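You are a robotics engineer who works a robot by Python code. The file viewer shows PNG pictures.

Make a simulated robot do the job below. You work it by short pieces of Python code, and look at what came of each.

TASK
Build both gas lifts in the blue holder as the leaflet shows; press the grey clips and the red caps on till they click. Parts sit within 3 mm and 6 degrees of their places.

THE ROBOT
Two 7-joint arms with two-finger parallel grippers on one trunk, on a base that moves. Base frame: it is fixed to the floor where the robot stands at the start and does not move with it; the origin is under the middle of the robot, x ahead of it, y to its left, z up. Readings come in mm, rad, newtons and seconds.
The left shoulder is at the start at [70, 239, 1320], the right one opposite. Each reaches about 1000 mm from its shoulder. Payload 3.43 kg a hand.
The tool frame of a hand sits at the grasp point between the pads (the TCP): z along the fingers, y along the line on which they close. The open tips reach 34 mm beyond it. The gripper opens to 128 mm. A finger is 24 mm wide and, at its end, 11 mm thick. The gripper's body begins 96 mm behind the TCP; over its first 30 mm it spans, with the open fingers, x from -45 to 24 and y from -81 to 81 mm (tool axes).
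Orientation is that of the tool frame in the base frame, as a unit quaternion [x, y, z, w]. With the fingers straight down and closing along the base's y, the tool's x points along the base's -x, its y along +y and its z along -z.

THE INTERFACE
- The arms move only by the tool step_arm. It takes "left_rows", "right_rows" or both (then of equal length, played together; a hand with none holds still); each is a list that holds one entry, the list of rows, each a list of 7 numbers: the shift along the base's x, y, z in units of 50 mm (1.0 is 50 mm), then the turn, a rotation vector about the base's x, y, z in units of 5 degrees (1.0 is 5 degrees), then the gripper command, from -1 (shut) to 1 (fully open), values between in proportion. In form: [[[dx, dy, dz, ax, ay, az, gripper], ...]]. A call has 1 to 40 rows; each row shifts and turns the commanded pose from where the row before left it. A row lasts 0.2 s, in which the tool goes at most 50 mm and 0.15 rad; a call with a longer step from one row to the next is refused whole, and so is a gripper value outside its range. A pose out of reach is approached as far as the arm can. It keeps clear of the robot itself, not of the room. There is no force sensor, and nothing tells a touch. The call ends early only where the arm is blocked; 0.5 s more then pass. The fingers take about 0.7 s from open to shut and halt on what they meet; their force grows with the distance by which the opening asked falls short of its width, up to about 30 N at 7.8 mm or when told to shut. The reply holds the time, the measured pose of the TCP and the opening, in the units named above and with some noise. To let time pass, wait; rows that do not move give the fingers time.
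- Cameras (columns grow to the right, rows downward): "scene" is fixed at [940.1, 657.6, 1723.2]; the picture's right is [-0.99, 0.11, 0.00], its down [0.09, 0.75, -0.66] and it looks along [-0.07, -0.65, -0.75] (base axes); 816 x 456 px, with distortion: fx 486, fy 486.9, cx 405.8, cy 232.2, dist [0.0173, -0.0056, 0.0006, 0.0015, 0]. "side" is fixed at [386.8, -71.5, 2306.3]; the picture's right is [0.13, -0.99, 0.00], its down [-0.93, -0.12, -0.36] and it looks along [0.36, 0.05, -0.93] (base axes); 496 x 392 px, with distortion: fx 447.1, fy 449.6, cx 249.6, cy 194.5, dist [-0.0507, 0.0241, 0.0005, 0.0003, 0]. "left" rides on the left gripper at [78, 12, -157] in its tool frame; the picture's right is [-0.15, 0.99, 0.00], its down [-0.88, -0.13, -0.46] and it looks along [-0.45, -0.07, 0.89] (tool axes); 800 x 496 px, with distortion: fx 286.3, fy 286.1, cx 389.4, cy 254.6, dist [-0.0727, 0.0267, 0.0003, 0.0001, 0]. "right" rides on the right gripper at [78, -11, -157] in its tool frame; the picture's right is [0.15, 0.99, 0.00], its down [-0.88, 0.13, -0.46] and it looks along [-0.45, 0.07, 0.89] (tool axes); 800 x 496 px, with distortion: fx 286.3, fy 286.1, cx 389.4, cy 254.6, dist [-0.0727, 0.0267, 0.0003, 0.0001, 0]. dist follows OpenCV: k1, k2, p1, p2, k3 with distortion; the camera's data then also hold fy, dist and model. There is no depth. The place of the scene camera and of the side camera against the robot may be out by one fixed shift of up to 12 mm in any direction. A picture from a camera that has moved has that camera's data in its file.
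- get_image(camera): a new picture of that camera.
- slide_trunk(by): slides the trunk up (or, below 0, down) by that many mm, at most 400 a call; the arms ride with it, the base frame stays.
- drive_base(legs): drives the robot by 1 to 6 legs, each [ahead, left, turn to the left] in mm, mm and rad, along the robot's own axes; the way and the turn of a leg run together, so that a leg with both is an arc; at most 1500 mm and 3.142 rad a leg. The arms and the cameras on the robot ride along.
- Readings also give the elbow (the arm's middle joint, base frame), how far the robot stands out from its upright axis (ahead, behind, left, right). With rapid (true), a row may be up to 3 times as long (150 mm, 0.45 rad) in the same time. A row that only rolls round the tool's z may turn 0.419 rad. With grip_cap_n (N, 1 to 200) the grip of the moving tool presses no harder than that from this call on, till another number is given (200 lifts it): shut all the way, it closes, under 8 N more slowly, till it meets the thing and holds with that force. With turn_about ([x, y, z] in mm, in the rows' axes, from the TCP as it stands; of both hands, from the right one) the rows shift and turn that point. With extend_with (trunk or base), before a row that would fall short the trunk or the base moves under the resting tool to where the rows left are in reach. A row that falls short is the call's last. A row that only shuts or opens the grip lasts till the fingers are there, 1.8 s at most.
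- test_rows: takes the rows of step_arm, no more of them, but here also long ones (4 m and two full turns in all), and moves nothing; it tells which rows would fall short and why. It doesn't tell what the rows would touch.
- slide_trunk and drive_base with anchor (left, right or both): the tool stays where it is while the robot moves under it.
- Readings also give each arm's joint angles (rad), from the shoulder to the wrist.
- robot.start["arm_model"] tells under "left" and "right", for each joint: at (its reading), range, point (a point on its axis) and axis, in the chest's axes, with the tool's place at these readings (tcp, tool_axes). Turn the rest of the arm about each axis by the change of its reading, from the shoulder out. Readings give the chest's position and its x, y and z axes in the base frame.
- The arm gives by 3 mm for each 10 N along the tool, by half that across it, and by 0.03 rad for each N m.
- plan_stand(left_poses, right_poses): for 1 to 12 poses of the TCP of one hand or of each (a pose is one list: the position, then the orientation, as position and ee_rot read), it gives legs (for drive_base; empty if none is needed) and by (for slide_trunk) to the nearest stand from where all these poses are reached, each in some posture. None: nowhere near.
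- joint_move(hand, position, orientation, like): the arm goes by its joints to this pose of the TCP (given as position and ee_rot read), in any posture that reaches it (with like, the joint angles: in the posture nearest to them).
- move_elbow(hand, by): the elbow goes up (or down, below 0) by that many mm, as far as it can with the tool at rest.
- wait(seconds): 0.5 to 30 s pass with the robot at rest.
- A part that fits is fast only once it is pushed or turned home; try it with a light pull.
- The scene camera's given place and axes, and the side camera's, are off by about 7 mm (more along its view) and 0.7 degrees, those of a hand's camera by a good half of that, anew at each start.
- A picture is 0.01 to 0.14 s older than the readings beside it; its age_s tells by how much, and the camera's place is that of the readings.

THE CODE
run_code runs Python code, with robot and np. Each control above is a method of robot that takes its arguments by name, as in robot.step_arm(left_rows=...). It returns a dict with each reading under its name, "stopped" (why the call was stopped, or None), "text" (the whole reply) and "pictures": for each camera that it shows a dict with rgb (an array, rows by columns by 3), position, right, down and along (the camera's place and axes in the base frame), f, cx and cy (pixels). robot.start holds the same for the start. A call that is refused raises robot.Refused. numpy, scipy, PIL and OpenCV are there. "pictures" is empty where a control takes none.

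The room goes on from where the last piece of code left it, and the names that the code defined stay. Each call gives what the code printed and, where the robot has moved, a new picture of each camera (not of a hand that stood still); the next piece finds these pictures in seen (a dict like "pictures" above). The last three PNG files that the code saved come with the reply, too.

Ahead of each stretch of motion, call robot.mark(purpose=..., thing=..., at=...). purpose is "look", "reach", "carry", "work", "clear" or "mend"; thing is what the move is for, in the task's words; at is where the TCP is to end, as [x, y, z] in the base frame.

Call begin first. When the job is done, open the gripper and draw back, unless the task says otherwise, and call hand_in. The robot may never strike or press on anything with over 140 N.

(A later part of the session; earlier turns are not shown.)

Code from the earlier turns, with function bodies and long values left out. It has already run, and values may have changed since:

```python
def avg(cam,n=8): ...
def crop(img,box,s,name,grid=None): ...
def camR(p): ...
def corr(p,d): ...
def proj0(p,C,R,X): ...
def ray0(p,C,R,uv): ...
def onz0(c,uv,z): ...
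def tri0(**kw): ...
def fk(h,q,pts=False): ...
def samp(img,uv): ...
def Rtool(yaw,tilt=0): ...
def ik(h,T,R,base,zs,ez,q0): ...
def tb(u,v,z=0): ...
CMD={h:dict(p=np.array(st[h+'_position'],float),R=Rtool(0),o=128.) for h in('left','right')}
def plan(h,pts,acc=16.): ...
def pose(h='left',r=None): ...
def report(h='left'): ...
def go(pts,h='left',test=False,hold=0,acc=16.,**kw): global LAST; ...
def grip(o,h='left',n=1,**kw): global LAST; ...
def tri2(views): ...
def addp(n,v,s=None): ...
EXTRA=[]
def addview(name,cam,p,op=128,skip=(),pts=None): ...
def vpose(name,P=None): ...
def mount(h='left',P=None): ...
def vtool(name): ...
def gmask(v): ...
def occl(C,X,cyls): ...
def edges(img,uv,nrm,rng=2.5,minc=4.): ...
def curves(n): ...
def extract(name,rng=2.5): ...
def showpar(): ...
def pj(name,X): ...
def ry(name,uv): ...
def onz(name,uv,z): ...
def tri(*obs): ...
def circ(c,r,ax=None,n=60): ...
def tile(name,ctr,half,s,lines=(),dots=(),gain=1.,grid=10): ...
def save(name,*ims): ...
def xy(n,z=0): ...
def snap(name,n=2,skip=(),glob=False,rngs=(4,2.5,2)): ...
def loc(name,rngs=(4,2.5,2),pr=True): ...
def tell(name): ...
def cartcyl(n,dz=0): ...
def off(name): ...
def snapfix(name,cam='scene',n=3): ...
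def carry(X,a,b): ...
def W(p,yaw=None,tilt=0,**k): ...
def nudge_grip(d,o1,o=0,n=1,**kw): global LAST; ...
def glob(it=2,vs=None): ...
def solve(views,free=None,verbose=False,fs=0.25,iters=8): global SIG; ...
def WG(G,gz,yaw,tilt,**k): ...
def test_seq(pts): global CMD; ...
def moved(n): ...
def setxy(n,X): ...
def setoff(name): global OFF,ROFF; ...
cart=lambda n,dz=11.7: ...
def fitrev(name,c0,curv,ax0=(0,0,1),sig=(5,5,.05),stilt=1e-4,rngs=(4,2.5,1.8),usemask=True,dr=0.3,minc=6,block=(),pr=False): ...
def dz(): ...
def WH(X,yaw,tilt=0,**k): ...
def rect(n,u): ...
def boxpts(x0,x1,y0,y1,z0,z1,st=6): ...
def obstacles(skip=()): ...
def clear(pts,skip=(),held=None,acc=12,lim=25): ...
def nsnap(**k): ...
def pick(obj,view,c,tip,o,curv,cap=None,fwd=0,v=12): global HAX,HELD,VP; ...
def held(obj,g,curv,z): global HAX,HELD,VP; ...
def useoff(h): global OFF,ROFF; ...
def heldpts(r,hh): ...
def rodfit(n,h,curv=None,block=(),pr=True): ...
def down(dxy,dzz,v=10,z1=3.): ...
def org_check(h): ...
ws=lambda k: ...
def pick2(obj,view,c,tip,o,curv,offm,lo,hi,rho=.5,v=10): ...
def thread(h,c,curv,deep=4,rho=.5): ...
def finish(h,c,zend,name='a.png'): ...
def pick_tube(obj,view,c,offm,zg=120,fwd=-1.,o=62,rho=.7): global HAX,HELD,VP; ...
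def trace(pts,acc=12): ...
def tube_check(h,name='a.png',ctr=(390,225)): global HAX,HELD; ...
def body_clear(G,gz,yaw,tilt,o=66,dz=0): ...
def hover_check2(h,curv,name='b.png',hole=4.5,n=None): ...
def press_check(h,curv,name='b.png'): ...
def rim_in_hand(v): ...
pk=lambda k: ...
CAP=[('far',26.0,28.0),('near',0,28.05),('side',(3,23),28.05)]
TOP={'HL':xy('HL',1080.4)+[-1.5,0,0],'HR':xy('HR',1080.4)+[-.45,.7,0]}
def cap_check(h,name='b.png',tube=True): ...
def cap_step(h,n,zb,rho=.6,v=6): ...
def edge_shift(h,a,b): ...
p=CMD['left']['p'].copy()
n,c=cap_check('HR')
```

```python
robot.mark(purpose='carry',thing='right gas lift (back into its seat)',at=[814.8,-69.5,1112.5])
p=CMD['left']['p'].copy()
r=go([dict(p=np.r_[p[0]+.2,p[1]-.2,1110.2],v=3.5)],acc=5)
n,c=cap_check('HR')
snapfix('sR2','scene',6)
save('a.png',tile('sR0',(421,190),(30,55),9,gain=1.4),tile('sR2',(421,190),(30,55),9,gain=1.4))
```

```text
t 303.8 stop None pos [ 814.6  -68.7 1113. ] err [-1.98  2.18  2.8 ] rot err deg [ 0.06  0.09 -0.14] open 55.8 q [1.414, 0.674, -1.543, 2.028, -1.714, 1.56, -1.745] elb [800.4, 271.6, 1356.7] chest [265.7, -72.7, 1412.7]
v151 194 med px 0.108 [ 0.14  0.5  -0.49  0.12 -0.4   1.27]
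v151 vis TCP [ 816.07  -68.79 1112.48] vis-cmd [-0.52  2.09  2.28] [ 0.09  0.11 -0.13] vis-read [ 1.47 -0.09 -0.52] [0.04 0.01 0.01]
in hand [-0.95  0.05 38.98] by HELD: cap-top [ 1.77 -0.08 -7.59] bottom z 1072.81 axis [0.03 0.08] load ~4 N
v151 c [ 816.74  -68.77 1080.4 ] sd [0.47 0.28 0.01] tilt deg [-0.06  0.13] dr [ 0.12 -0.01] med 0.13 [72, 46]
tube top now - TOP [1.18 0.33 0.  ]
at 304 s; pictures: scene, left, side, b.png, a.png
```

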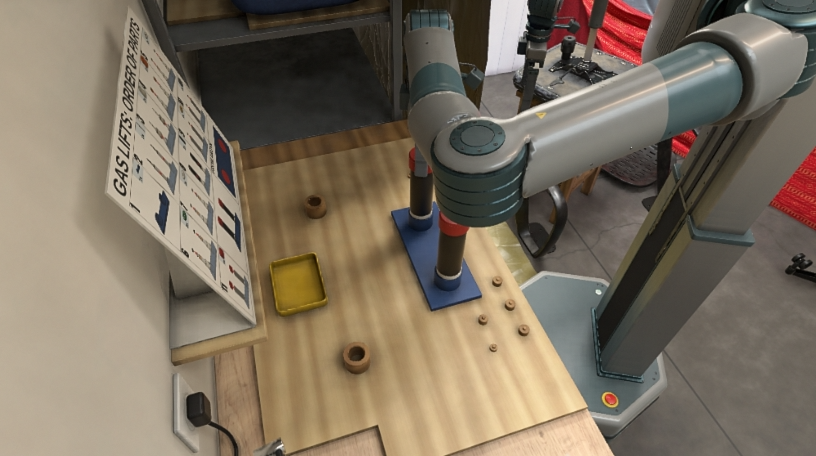

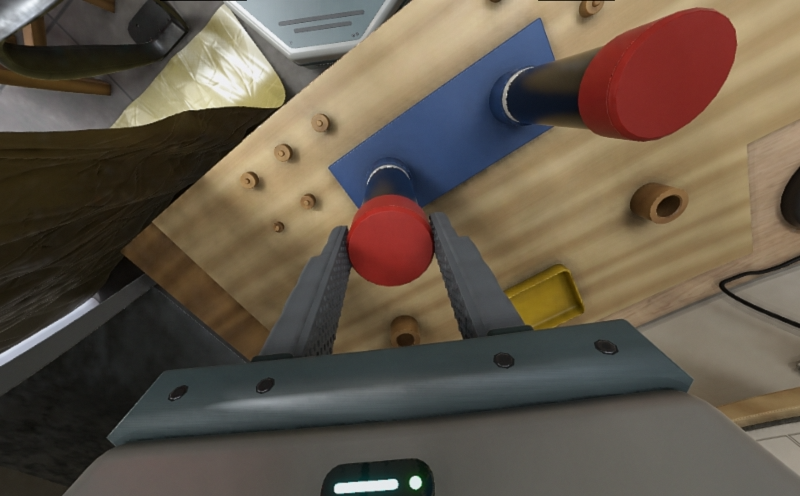

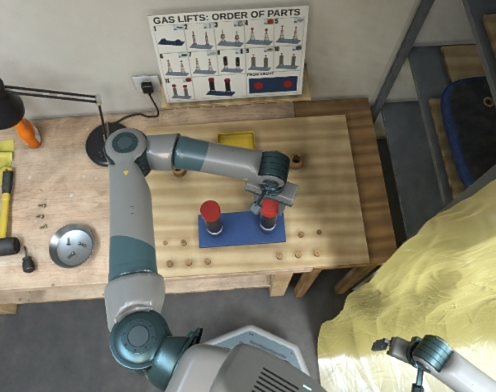

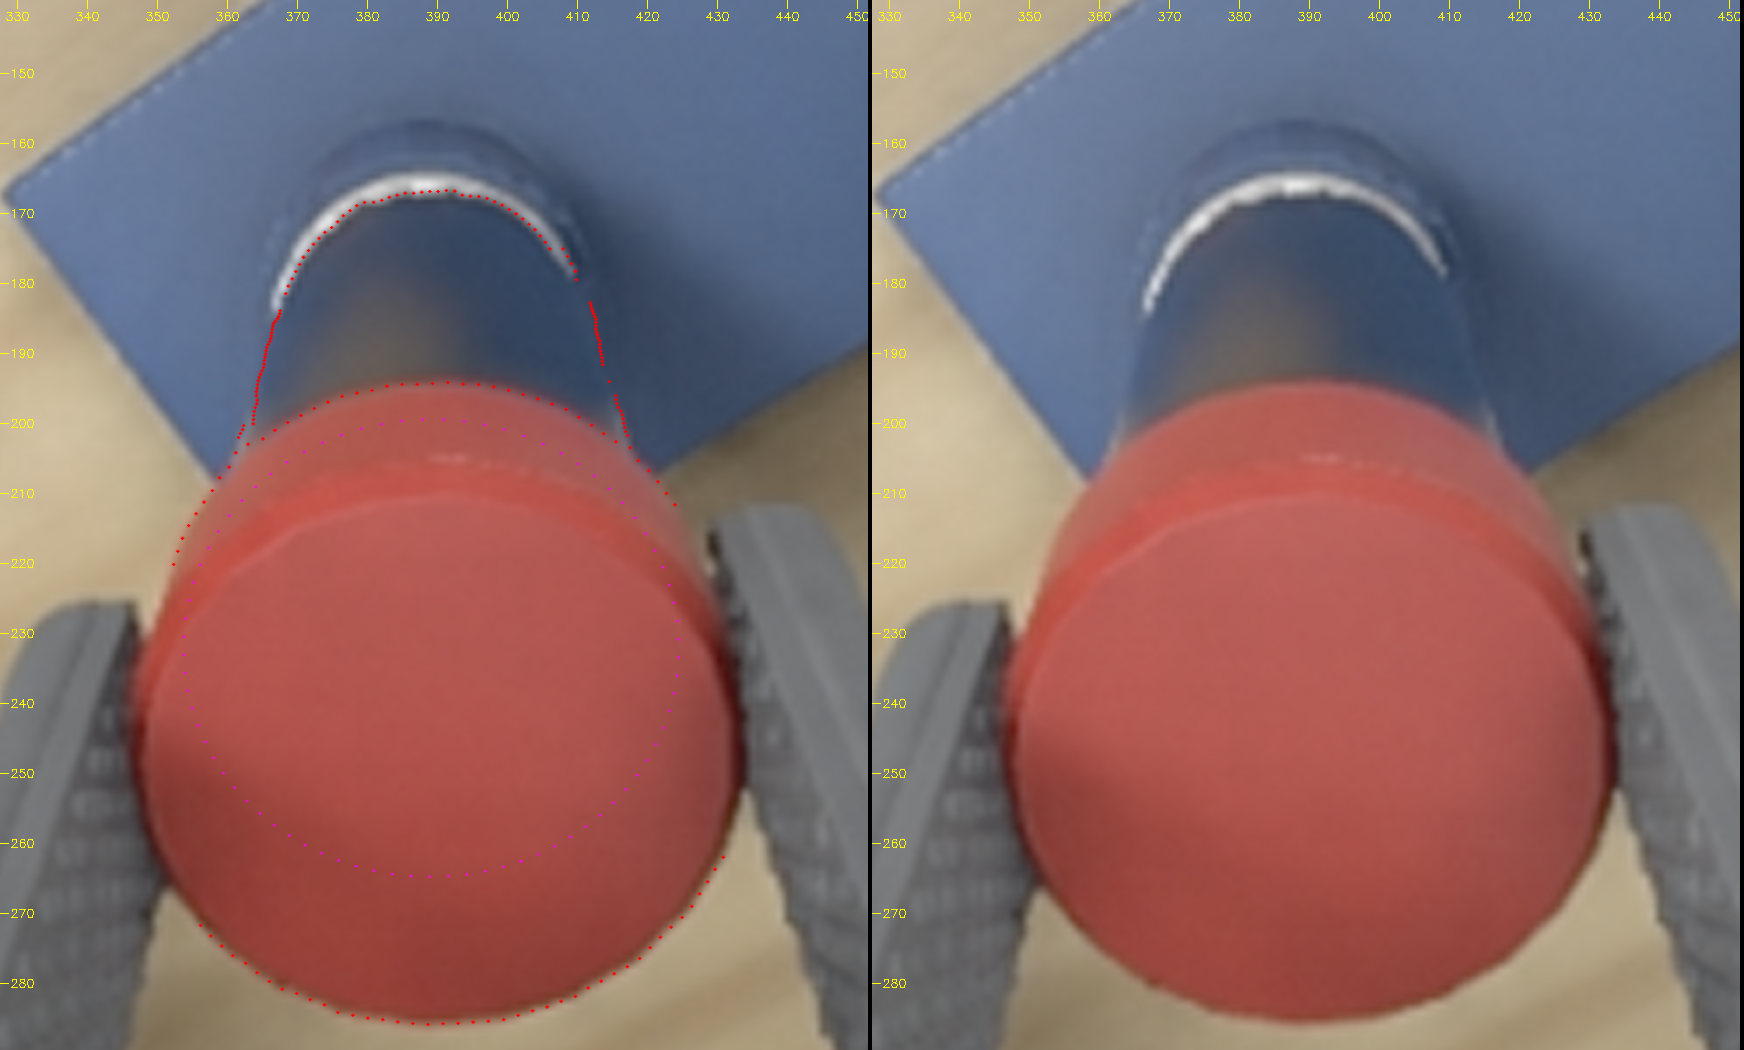

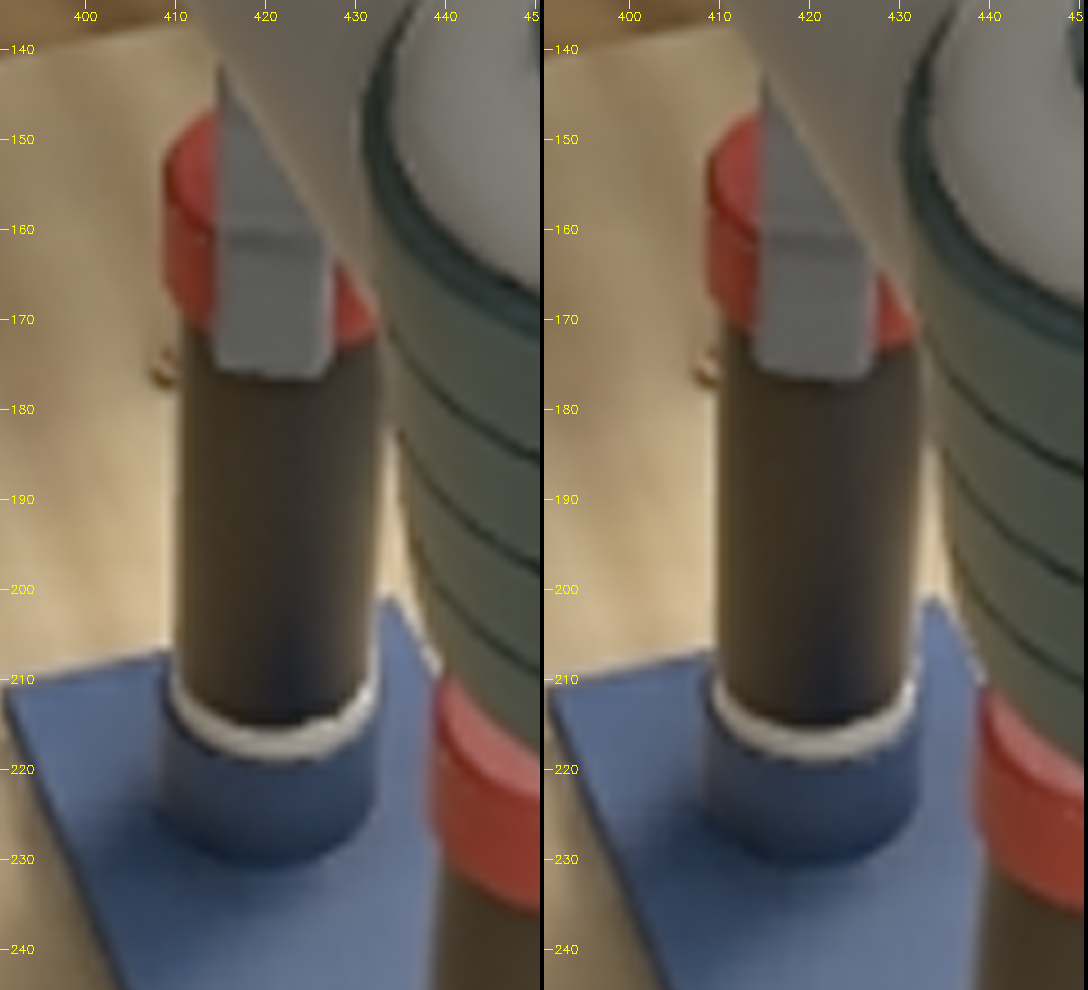

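```python
p=CMD['left']['p'].copy()
pts=[dict(p=p+[0,0,62],v=24,r=18),dict(p=np.array([775.,-85.,1250.]),v=36)]
print(go(pts,acc=12,test=True))
robot.mark(purpose='clear',thing='right red cap',at=[773,-84,1250])
r=grip(84)
r=go(pts,acc=12)
```

```text
8 every row is in reach
None
t 304.4 stop None pos [ 815.3  -69.4 1111.5] err [-1.28  1.48  1.3 ] rot err deg [0.18 0.19 0.43] open 83.8 q [1.41, 0.672, -1.543, 2.025, -1.716, 1.559, -1.738] elb [801.1, 272.4, 1360.4] chest [265.8, -72.7, 1412.5]
t 306.6 stop None pos [ 773.4  -82.7 1250.2] err [-1.6  2.3  0.2] rot err deg [0.18 0.19 0.43] open 83.8 q [1.634, 0.627, -1.417, 2.122, -1.429, 1.703, -1.581] elb [812.4, 251.6, 1436.3] chest [267.6, -73.2, 1409.5]
at 307 s; pictures: scene, left, side
```

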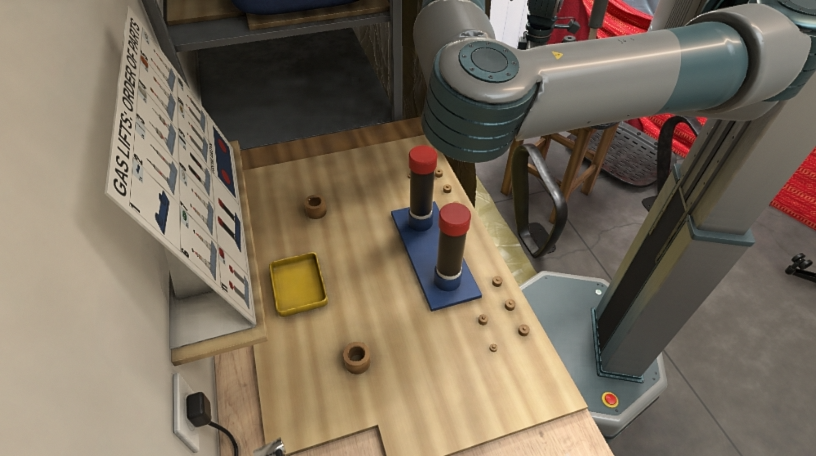

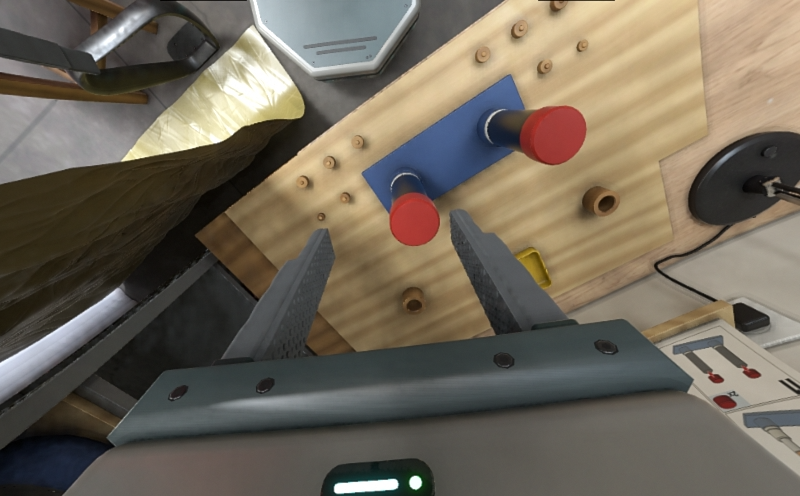

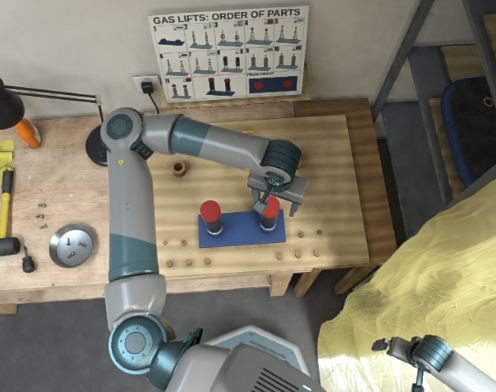

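```python
EXTRA.append((816.2,-70.0,31,1060,1106)); n=nsnap(); EXTRA.pop()
D=[]
for h,c0 in (('HL',(783.2,96.7)),('HR',(816.2,-70.0))):
    c,a,d=fitrev(n,np.r_[c0,1073.0],CAP,sig=(2,2,2),dr=.08,rngs=(3,2,1.5),pr=True); D.append(d); print(h,'cap - place',c-np.r_[c0,1073.0])
snapfix('sF','scene',6)
save('a.png',tile('sF',(436,225),(65,90),6,gain=1.3),tile(n,(490,170),(110,90),6,dots=np.vstack(D),gain=1.2))
from PIL import Image
s0=robot.start['pictures']
a=np.hstack([s0['side']['rgb'],robot.get_image(camera='side')['pictures']['side']['rgb']])
Image.fromarray(a).resize((a.shape[1]*2,a.shape[0]*2),Image.LANCZOS).save('b.png')
a=np.vstack([s0['scene']['rgb'],robot.get_image(camera='scene')['pictures']['scene']['rgb']])
Image.fromarray(a).resize((int(a.shape[1]*1.5),int(a.shape[0]*1.5)),Image.LANCZOS).save('c.png')
```

```text
v152 215 med px 0.118 [ 0.35 -0.4   1.11  0.6   0.04  0.29]
v152 vis TCP [ 773.04  -82.21 1250.19] vis-cmd [-1.96  2.79  0.19] [0.18 0.11 0.37] vis-read [-0.36  0.49 -0.01] [-0.01 -0.09 -0.06]
v152 c [ 782.73   96.08 1073.66] sd [0.18 0.32 0.64] tilt deg [-0. -0.] dr [ 0.01  0.01 -0.  ] med 0.08 [63, 48, 14]
HL cap - place [-0.47 -0.62  0.66]
v152 c [ 816.23  -69.27 1075.  ] sd [0.28 0.09 0.73] tilt deg [ 0. -0.] dr [ 0.    0.03 -0.  ] med 0.07 [69, 50, 10]
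HR cap - place [0.03 0.73 2.  ]
at 307 s; pictures: b.png, c.png
```

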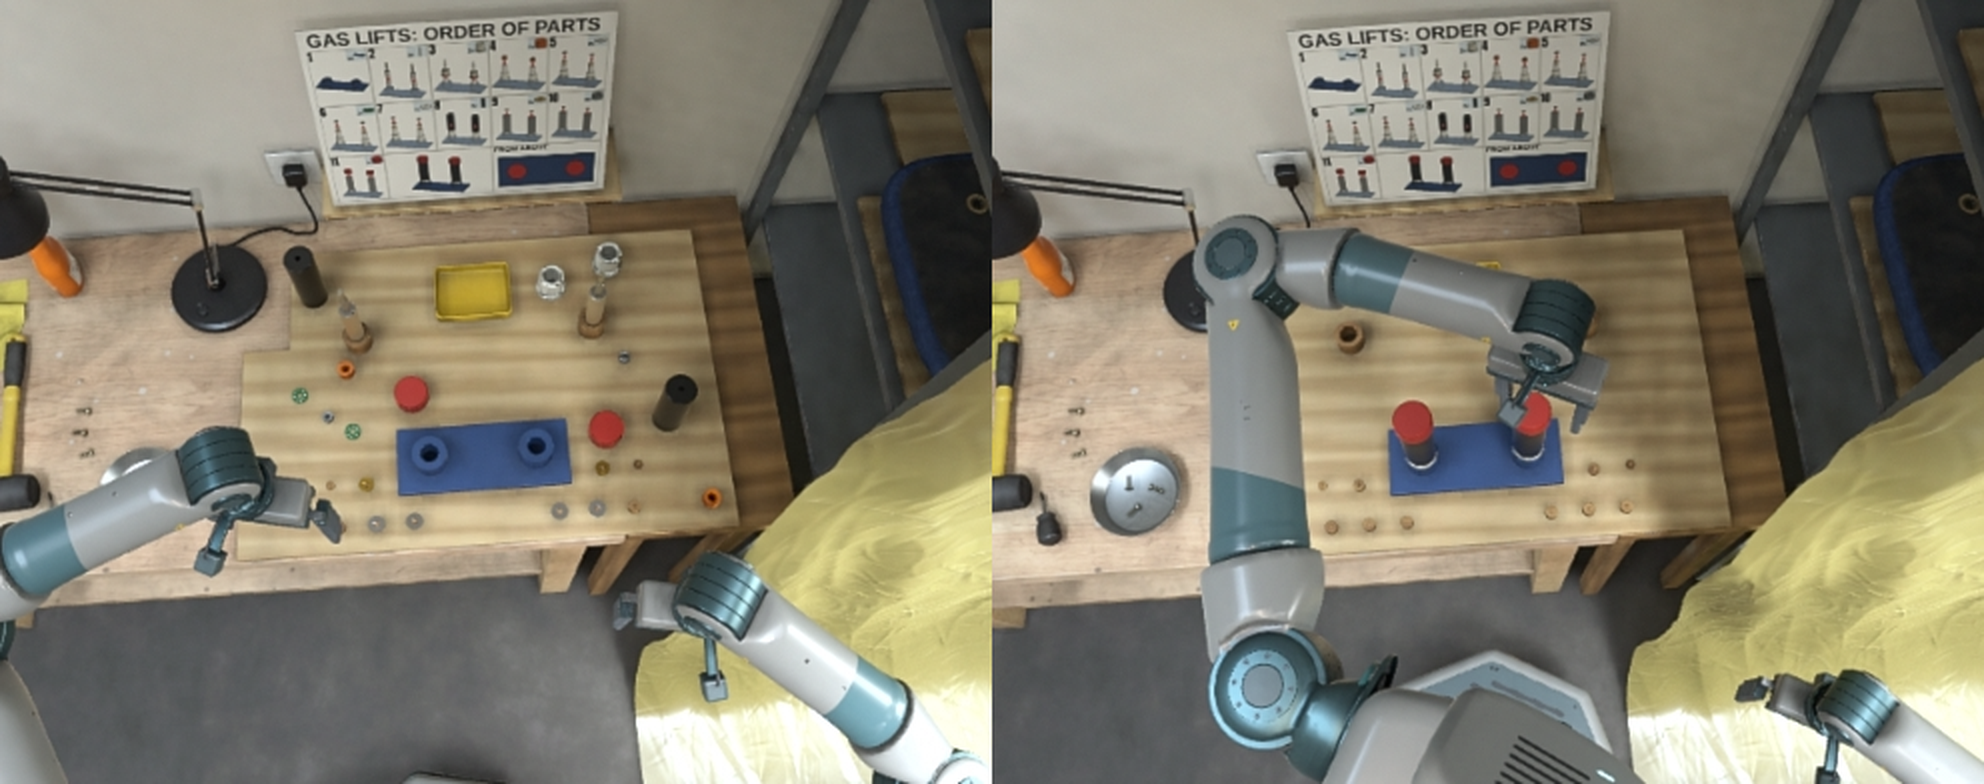

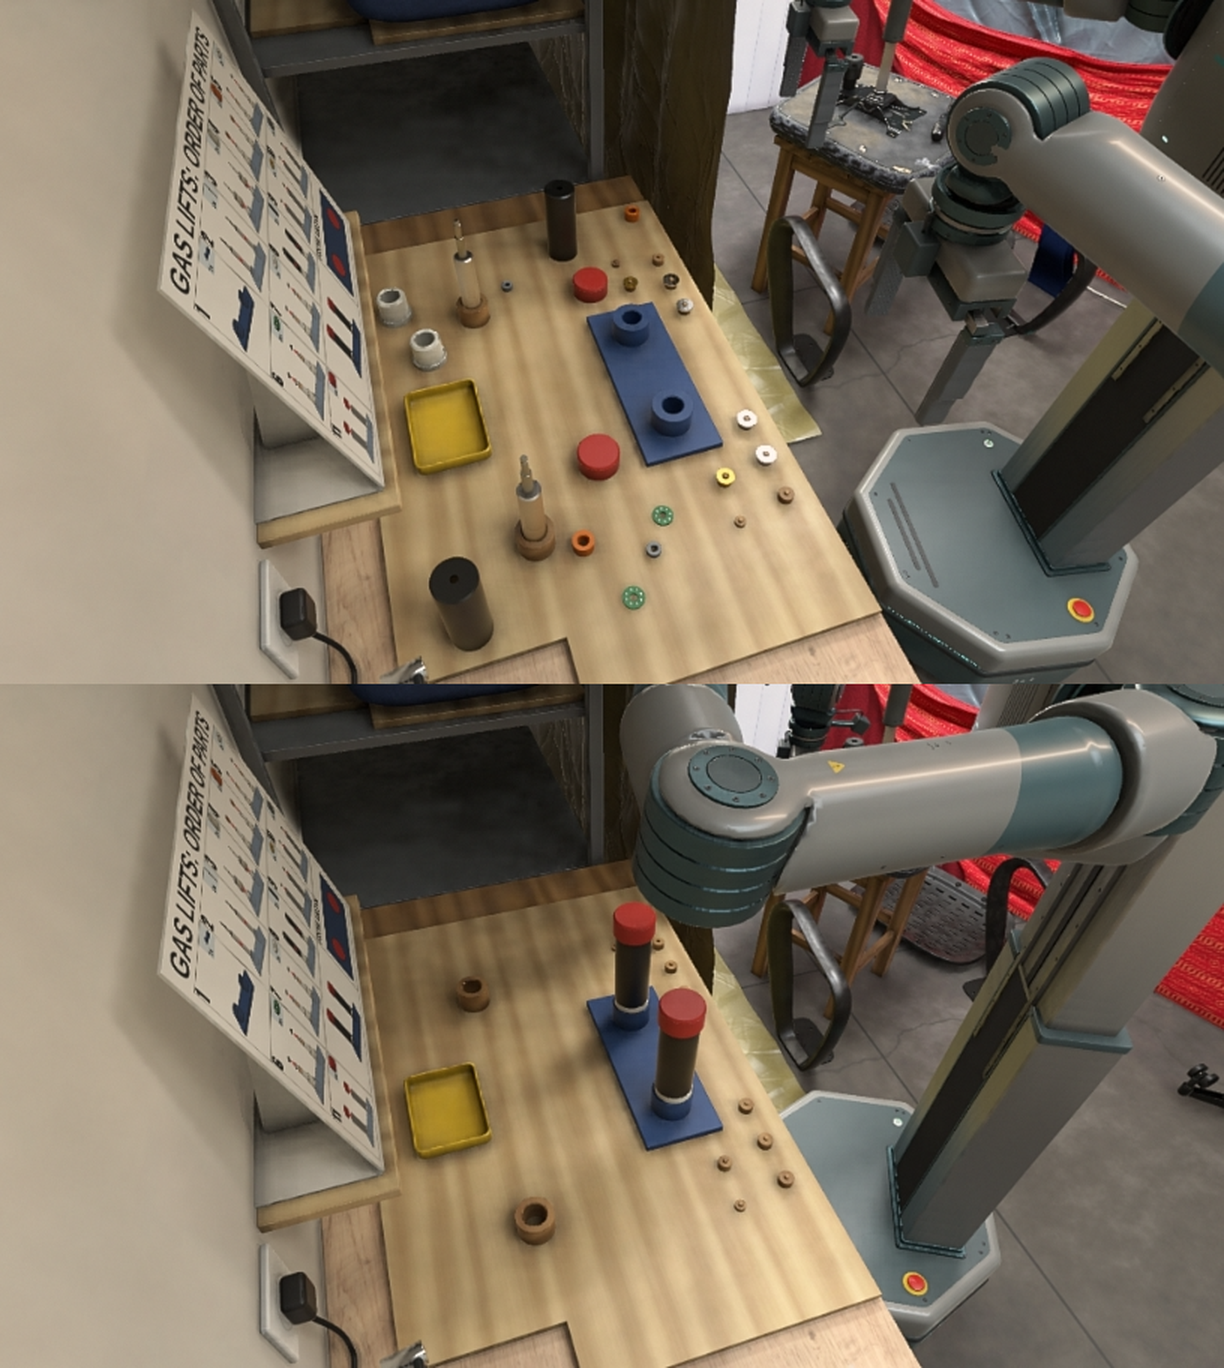

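```python
for h,c0 in (('HL',(782.73,96.08)),('HR',(816.23,-69.27))):
    try:
        c,a,d=fitrev('sF',np.r_[c0,1073.0],CAP,sig=(.3,.3,3),dr=.08,rngs=(3,2,1.5),pr=True); print(h,c)
    except Exception as e: print(h,e)
L=[circ(np.array([782.73,96.08,z]),r_,n=40) for z,r_ in ((1073,28),(948.3,24.3))]+[circ(np.array([816.23,-69.27,z]),r_,n=40) for z,r_ in ((1073,28),(948.3,24.3))]
save('d.png',tile('sF',(421,188),(25,50),10,L,gain=1.4),tile('sF',(452,246),(25,50),10,L,gain=1.4))
```

```text
sF c [ 782.49   96.17 1072.5 ] sd [0.15 0.29 0.39] tilt deg [-0.  0.] dr [ 0.01  0.01 -0.01] med 0.13 [41, 39, 14]
HL [ 782.49   96.17 1072.5 ]
sF c [ 816.41  -69.28 1073.23] sd [0.16 0.3  0.37] tilt deg [0. 0.] dr [ 0.02  0.02 -0.01] med 0.14 [31, 34, 14]
HR [ 816.41  -69.28 1073.23]
at 307 s; pictures: d.png
```

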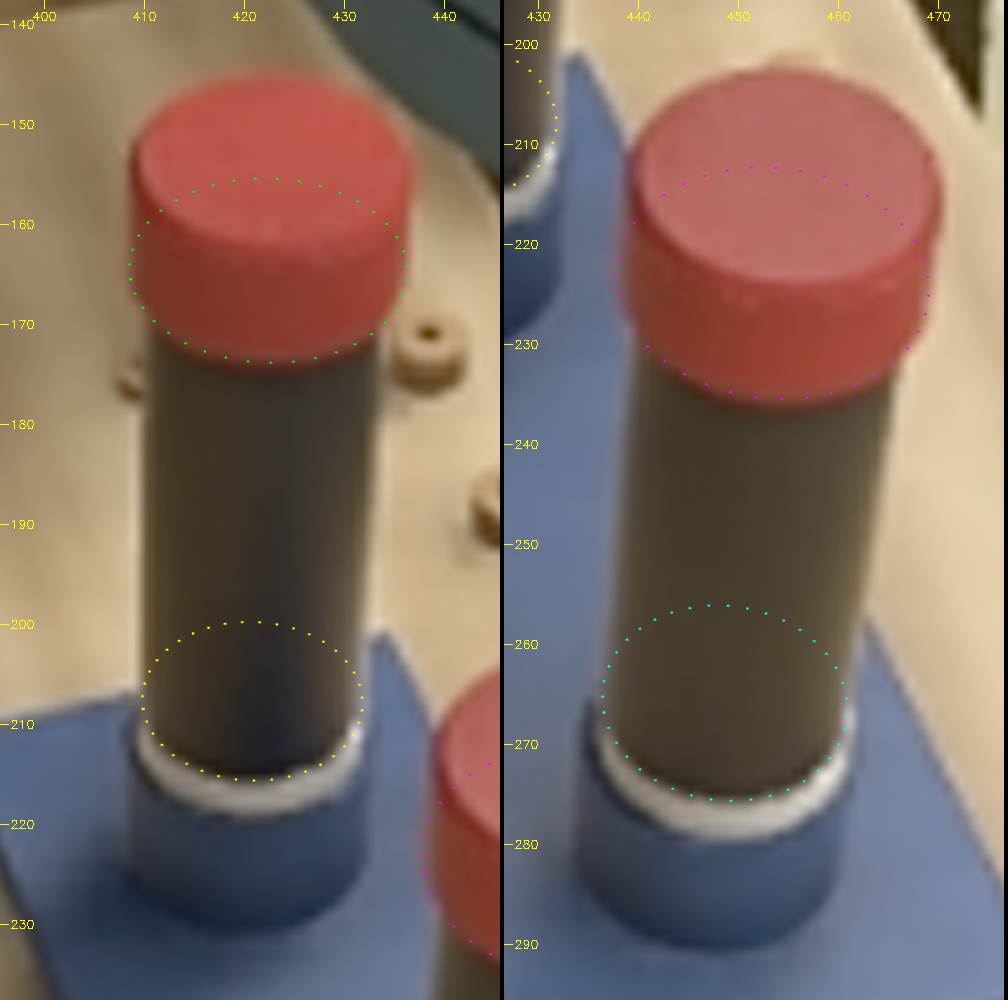

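Request:
hand_in()

```text
Handed in.
```

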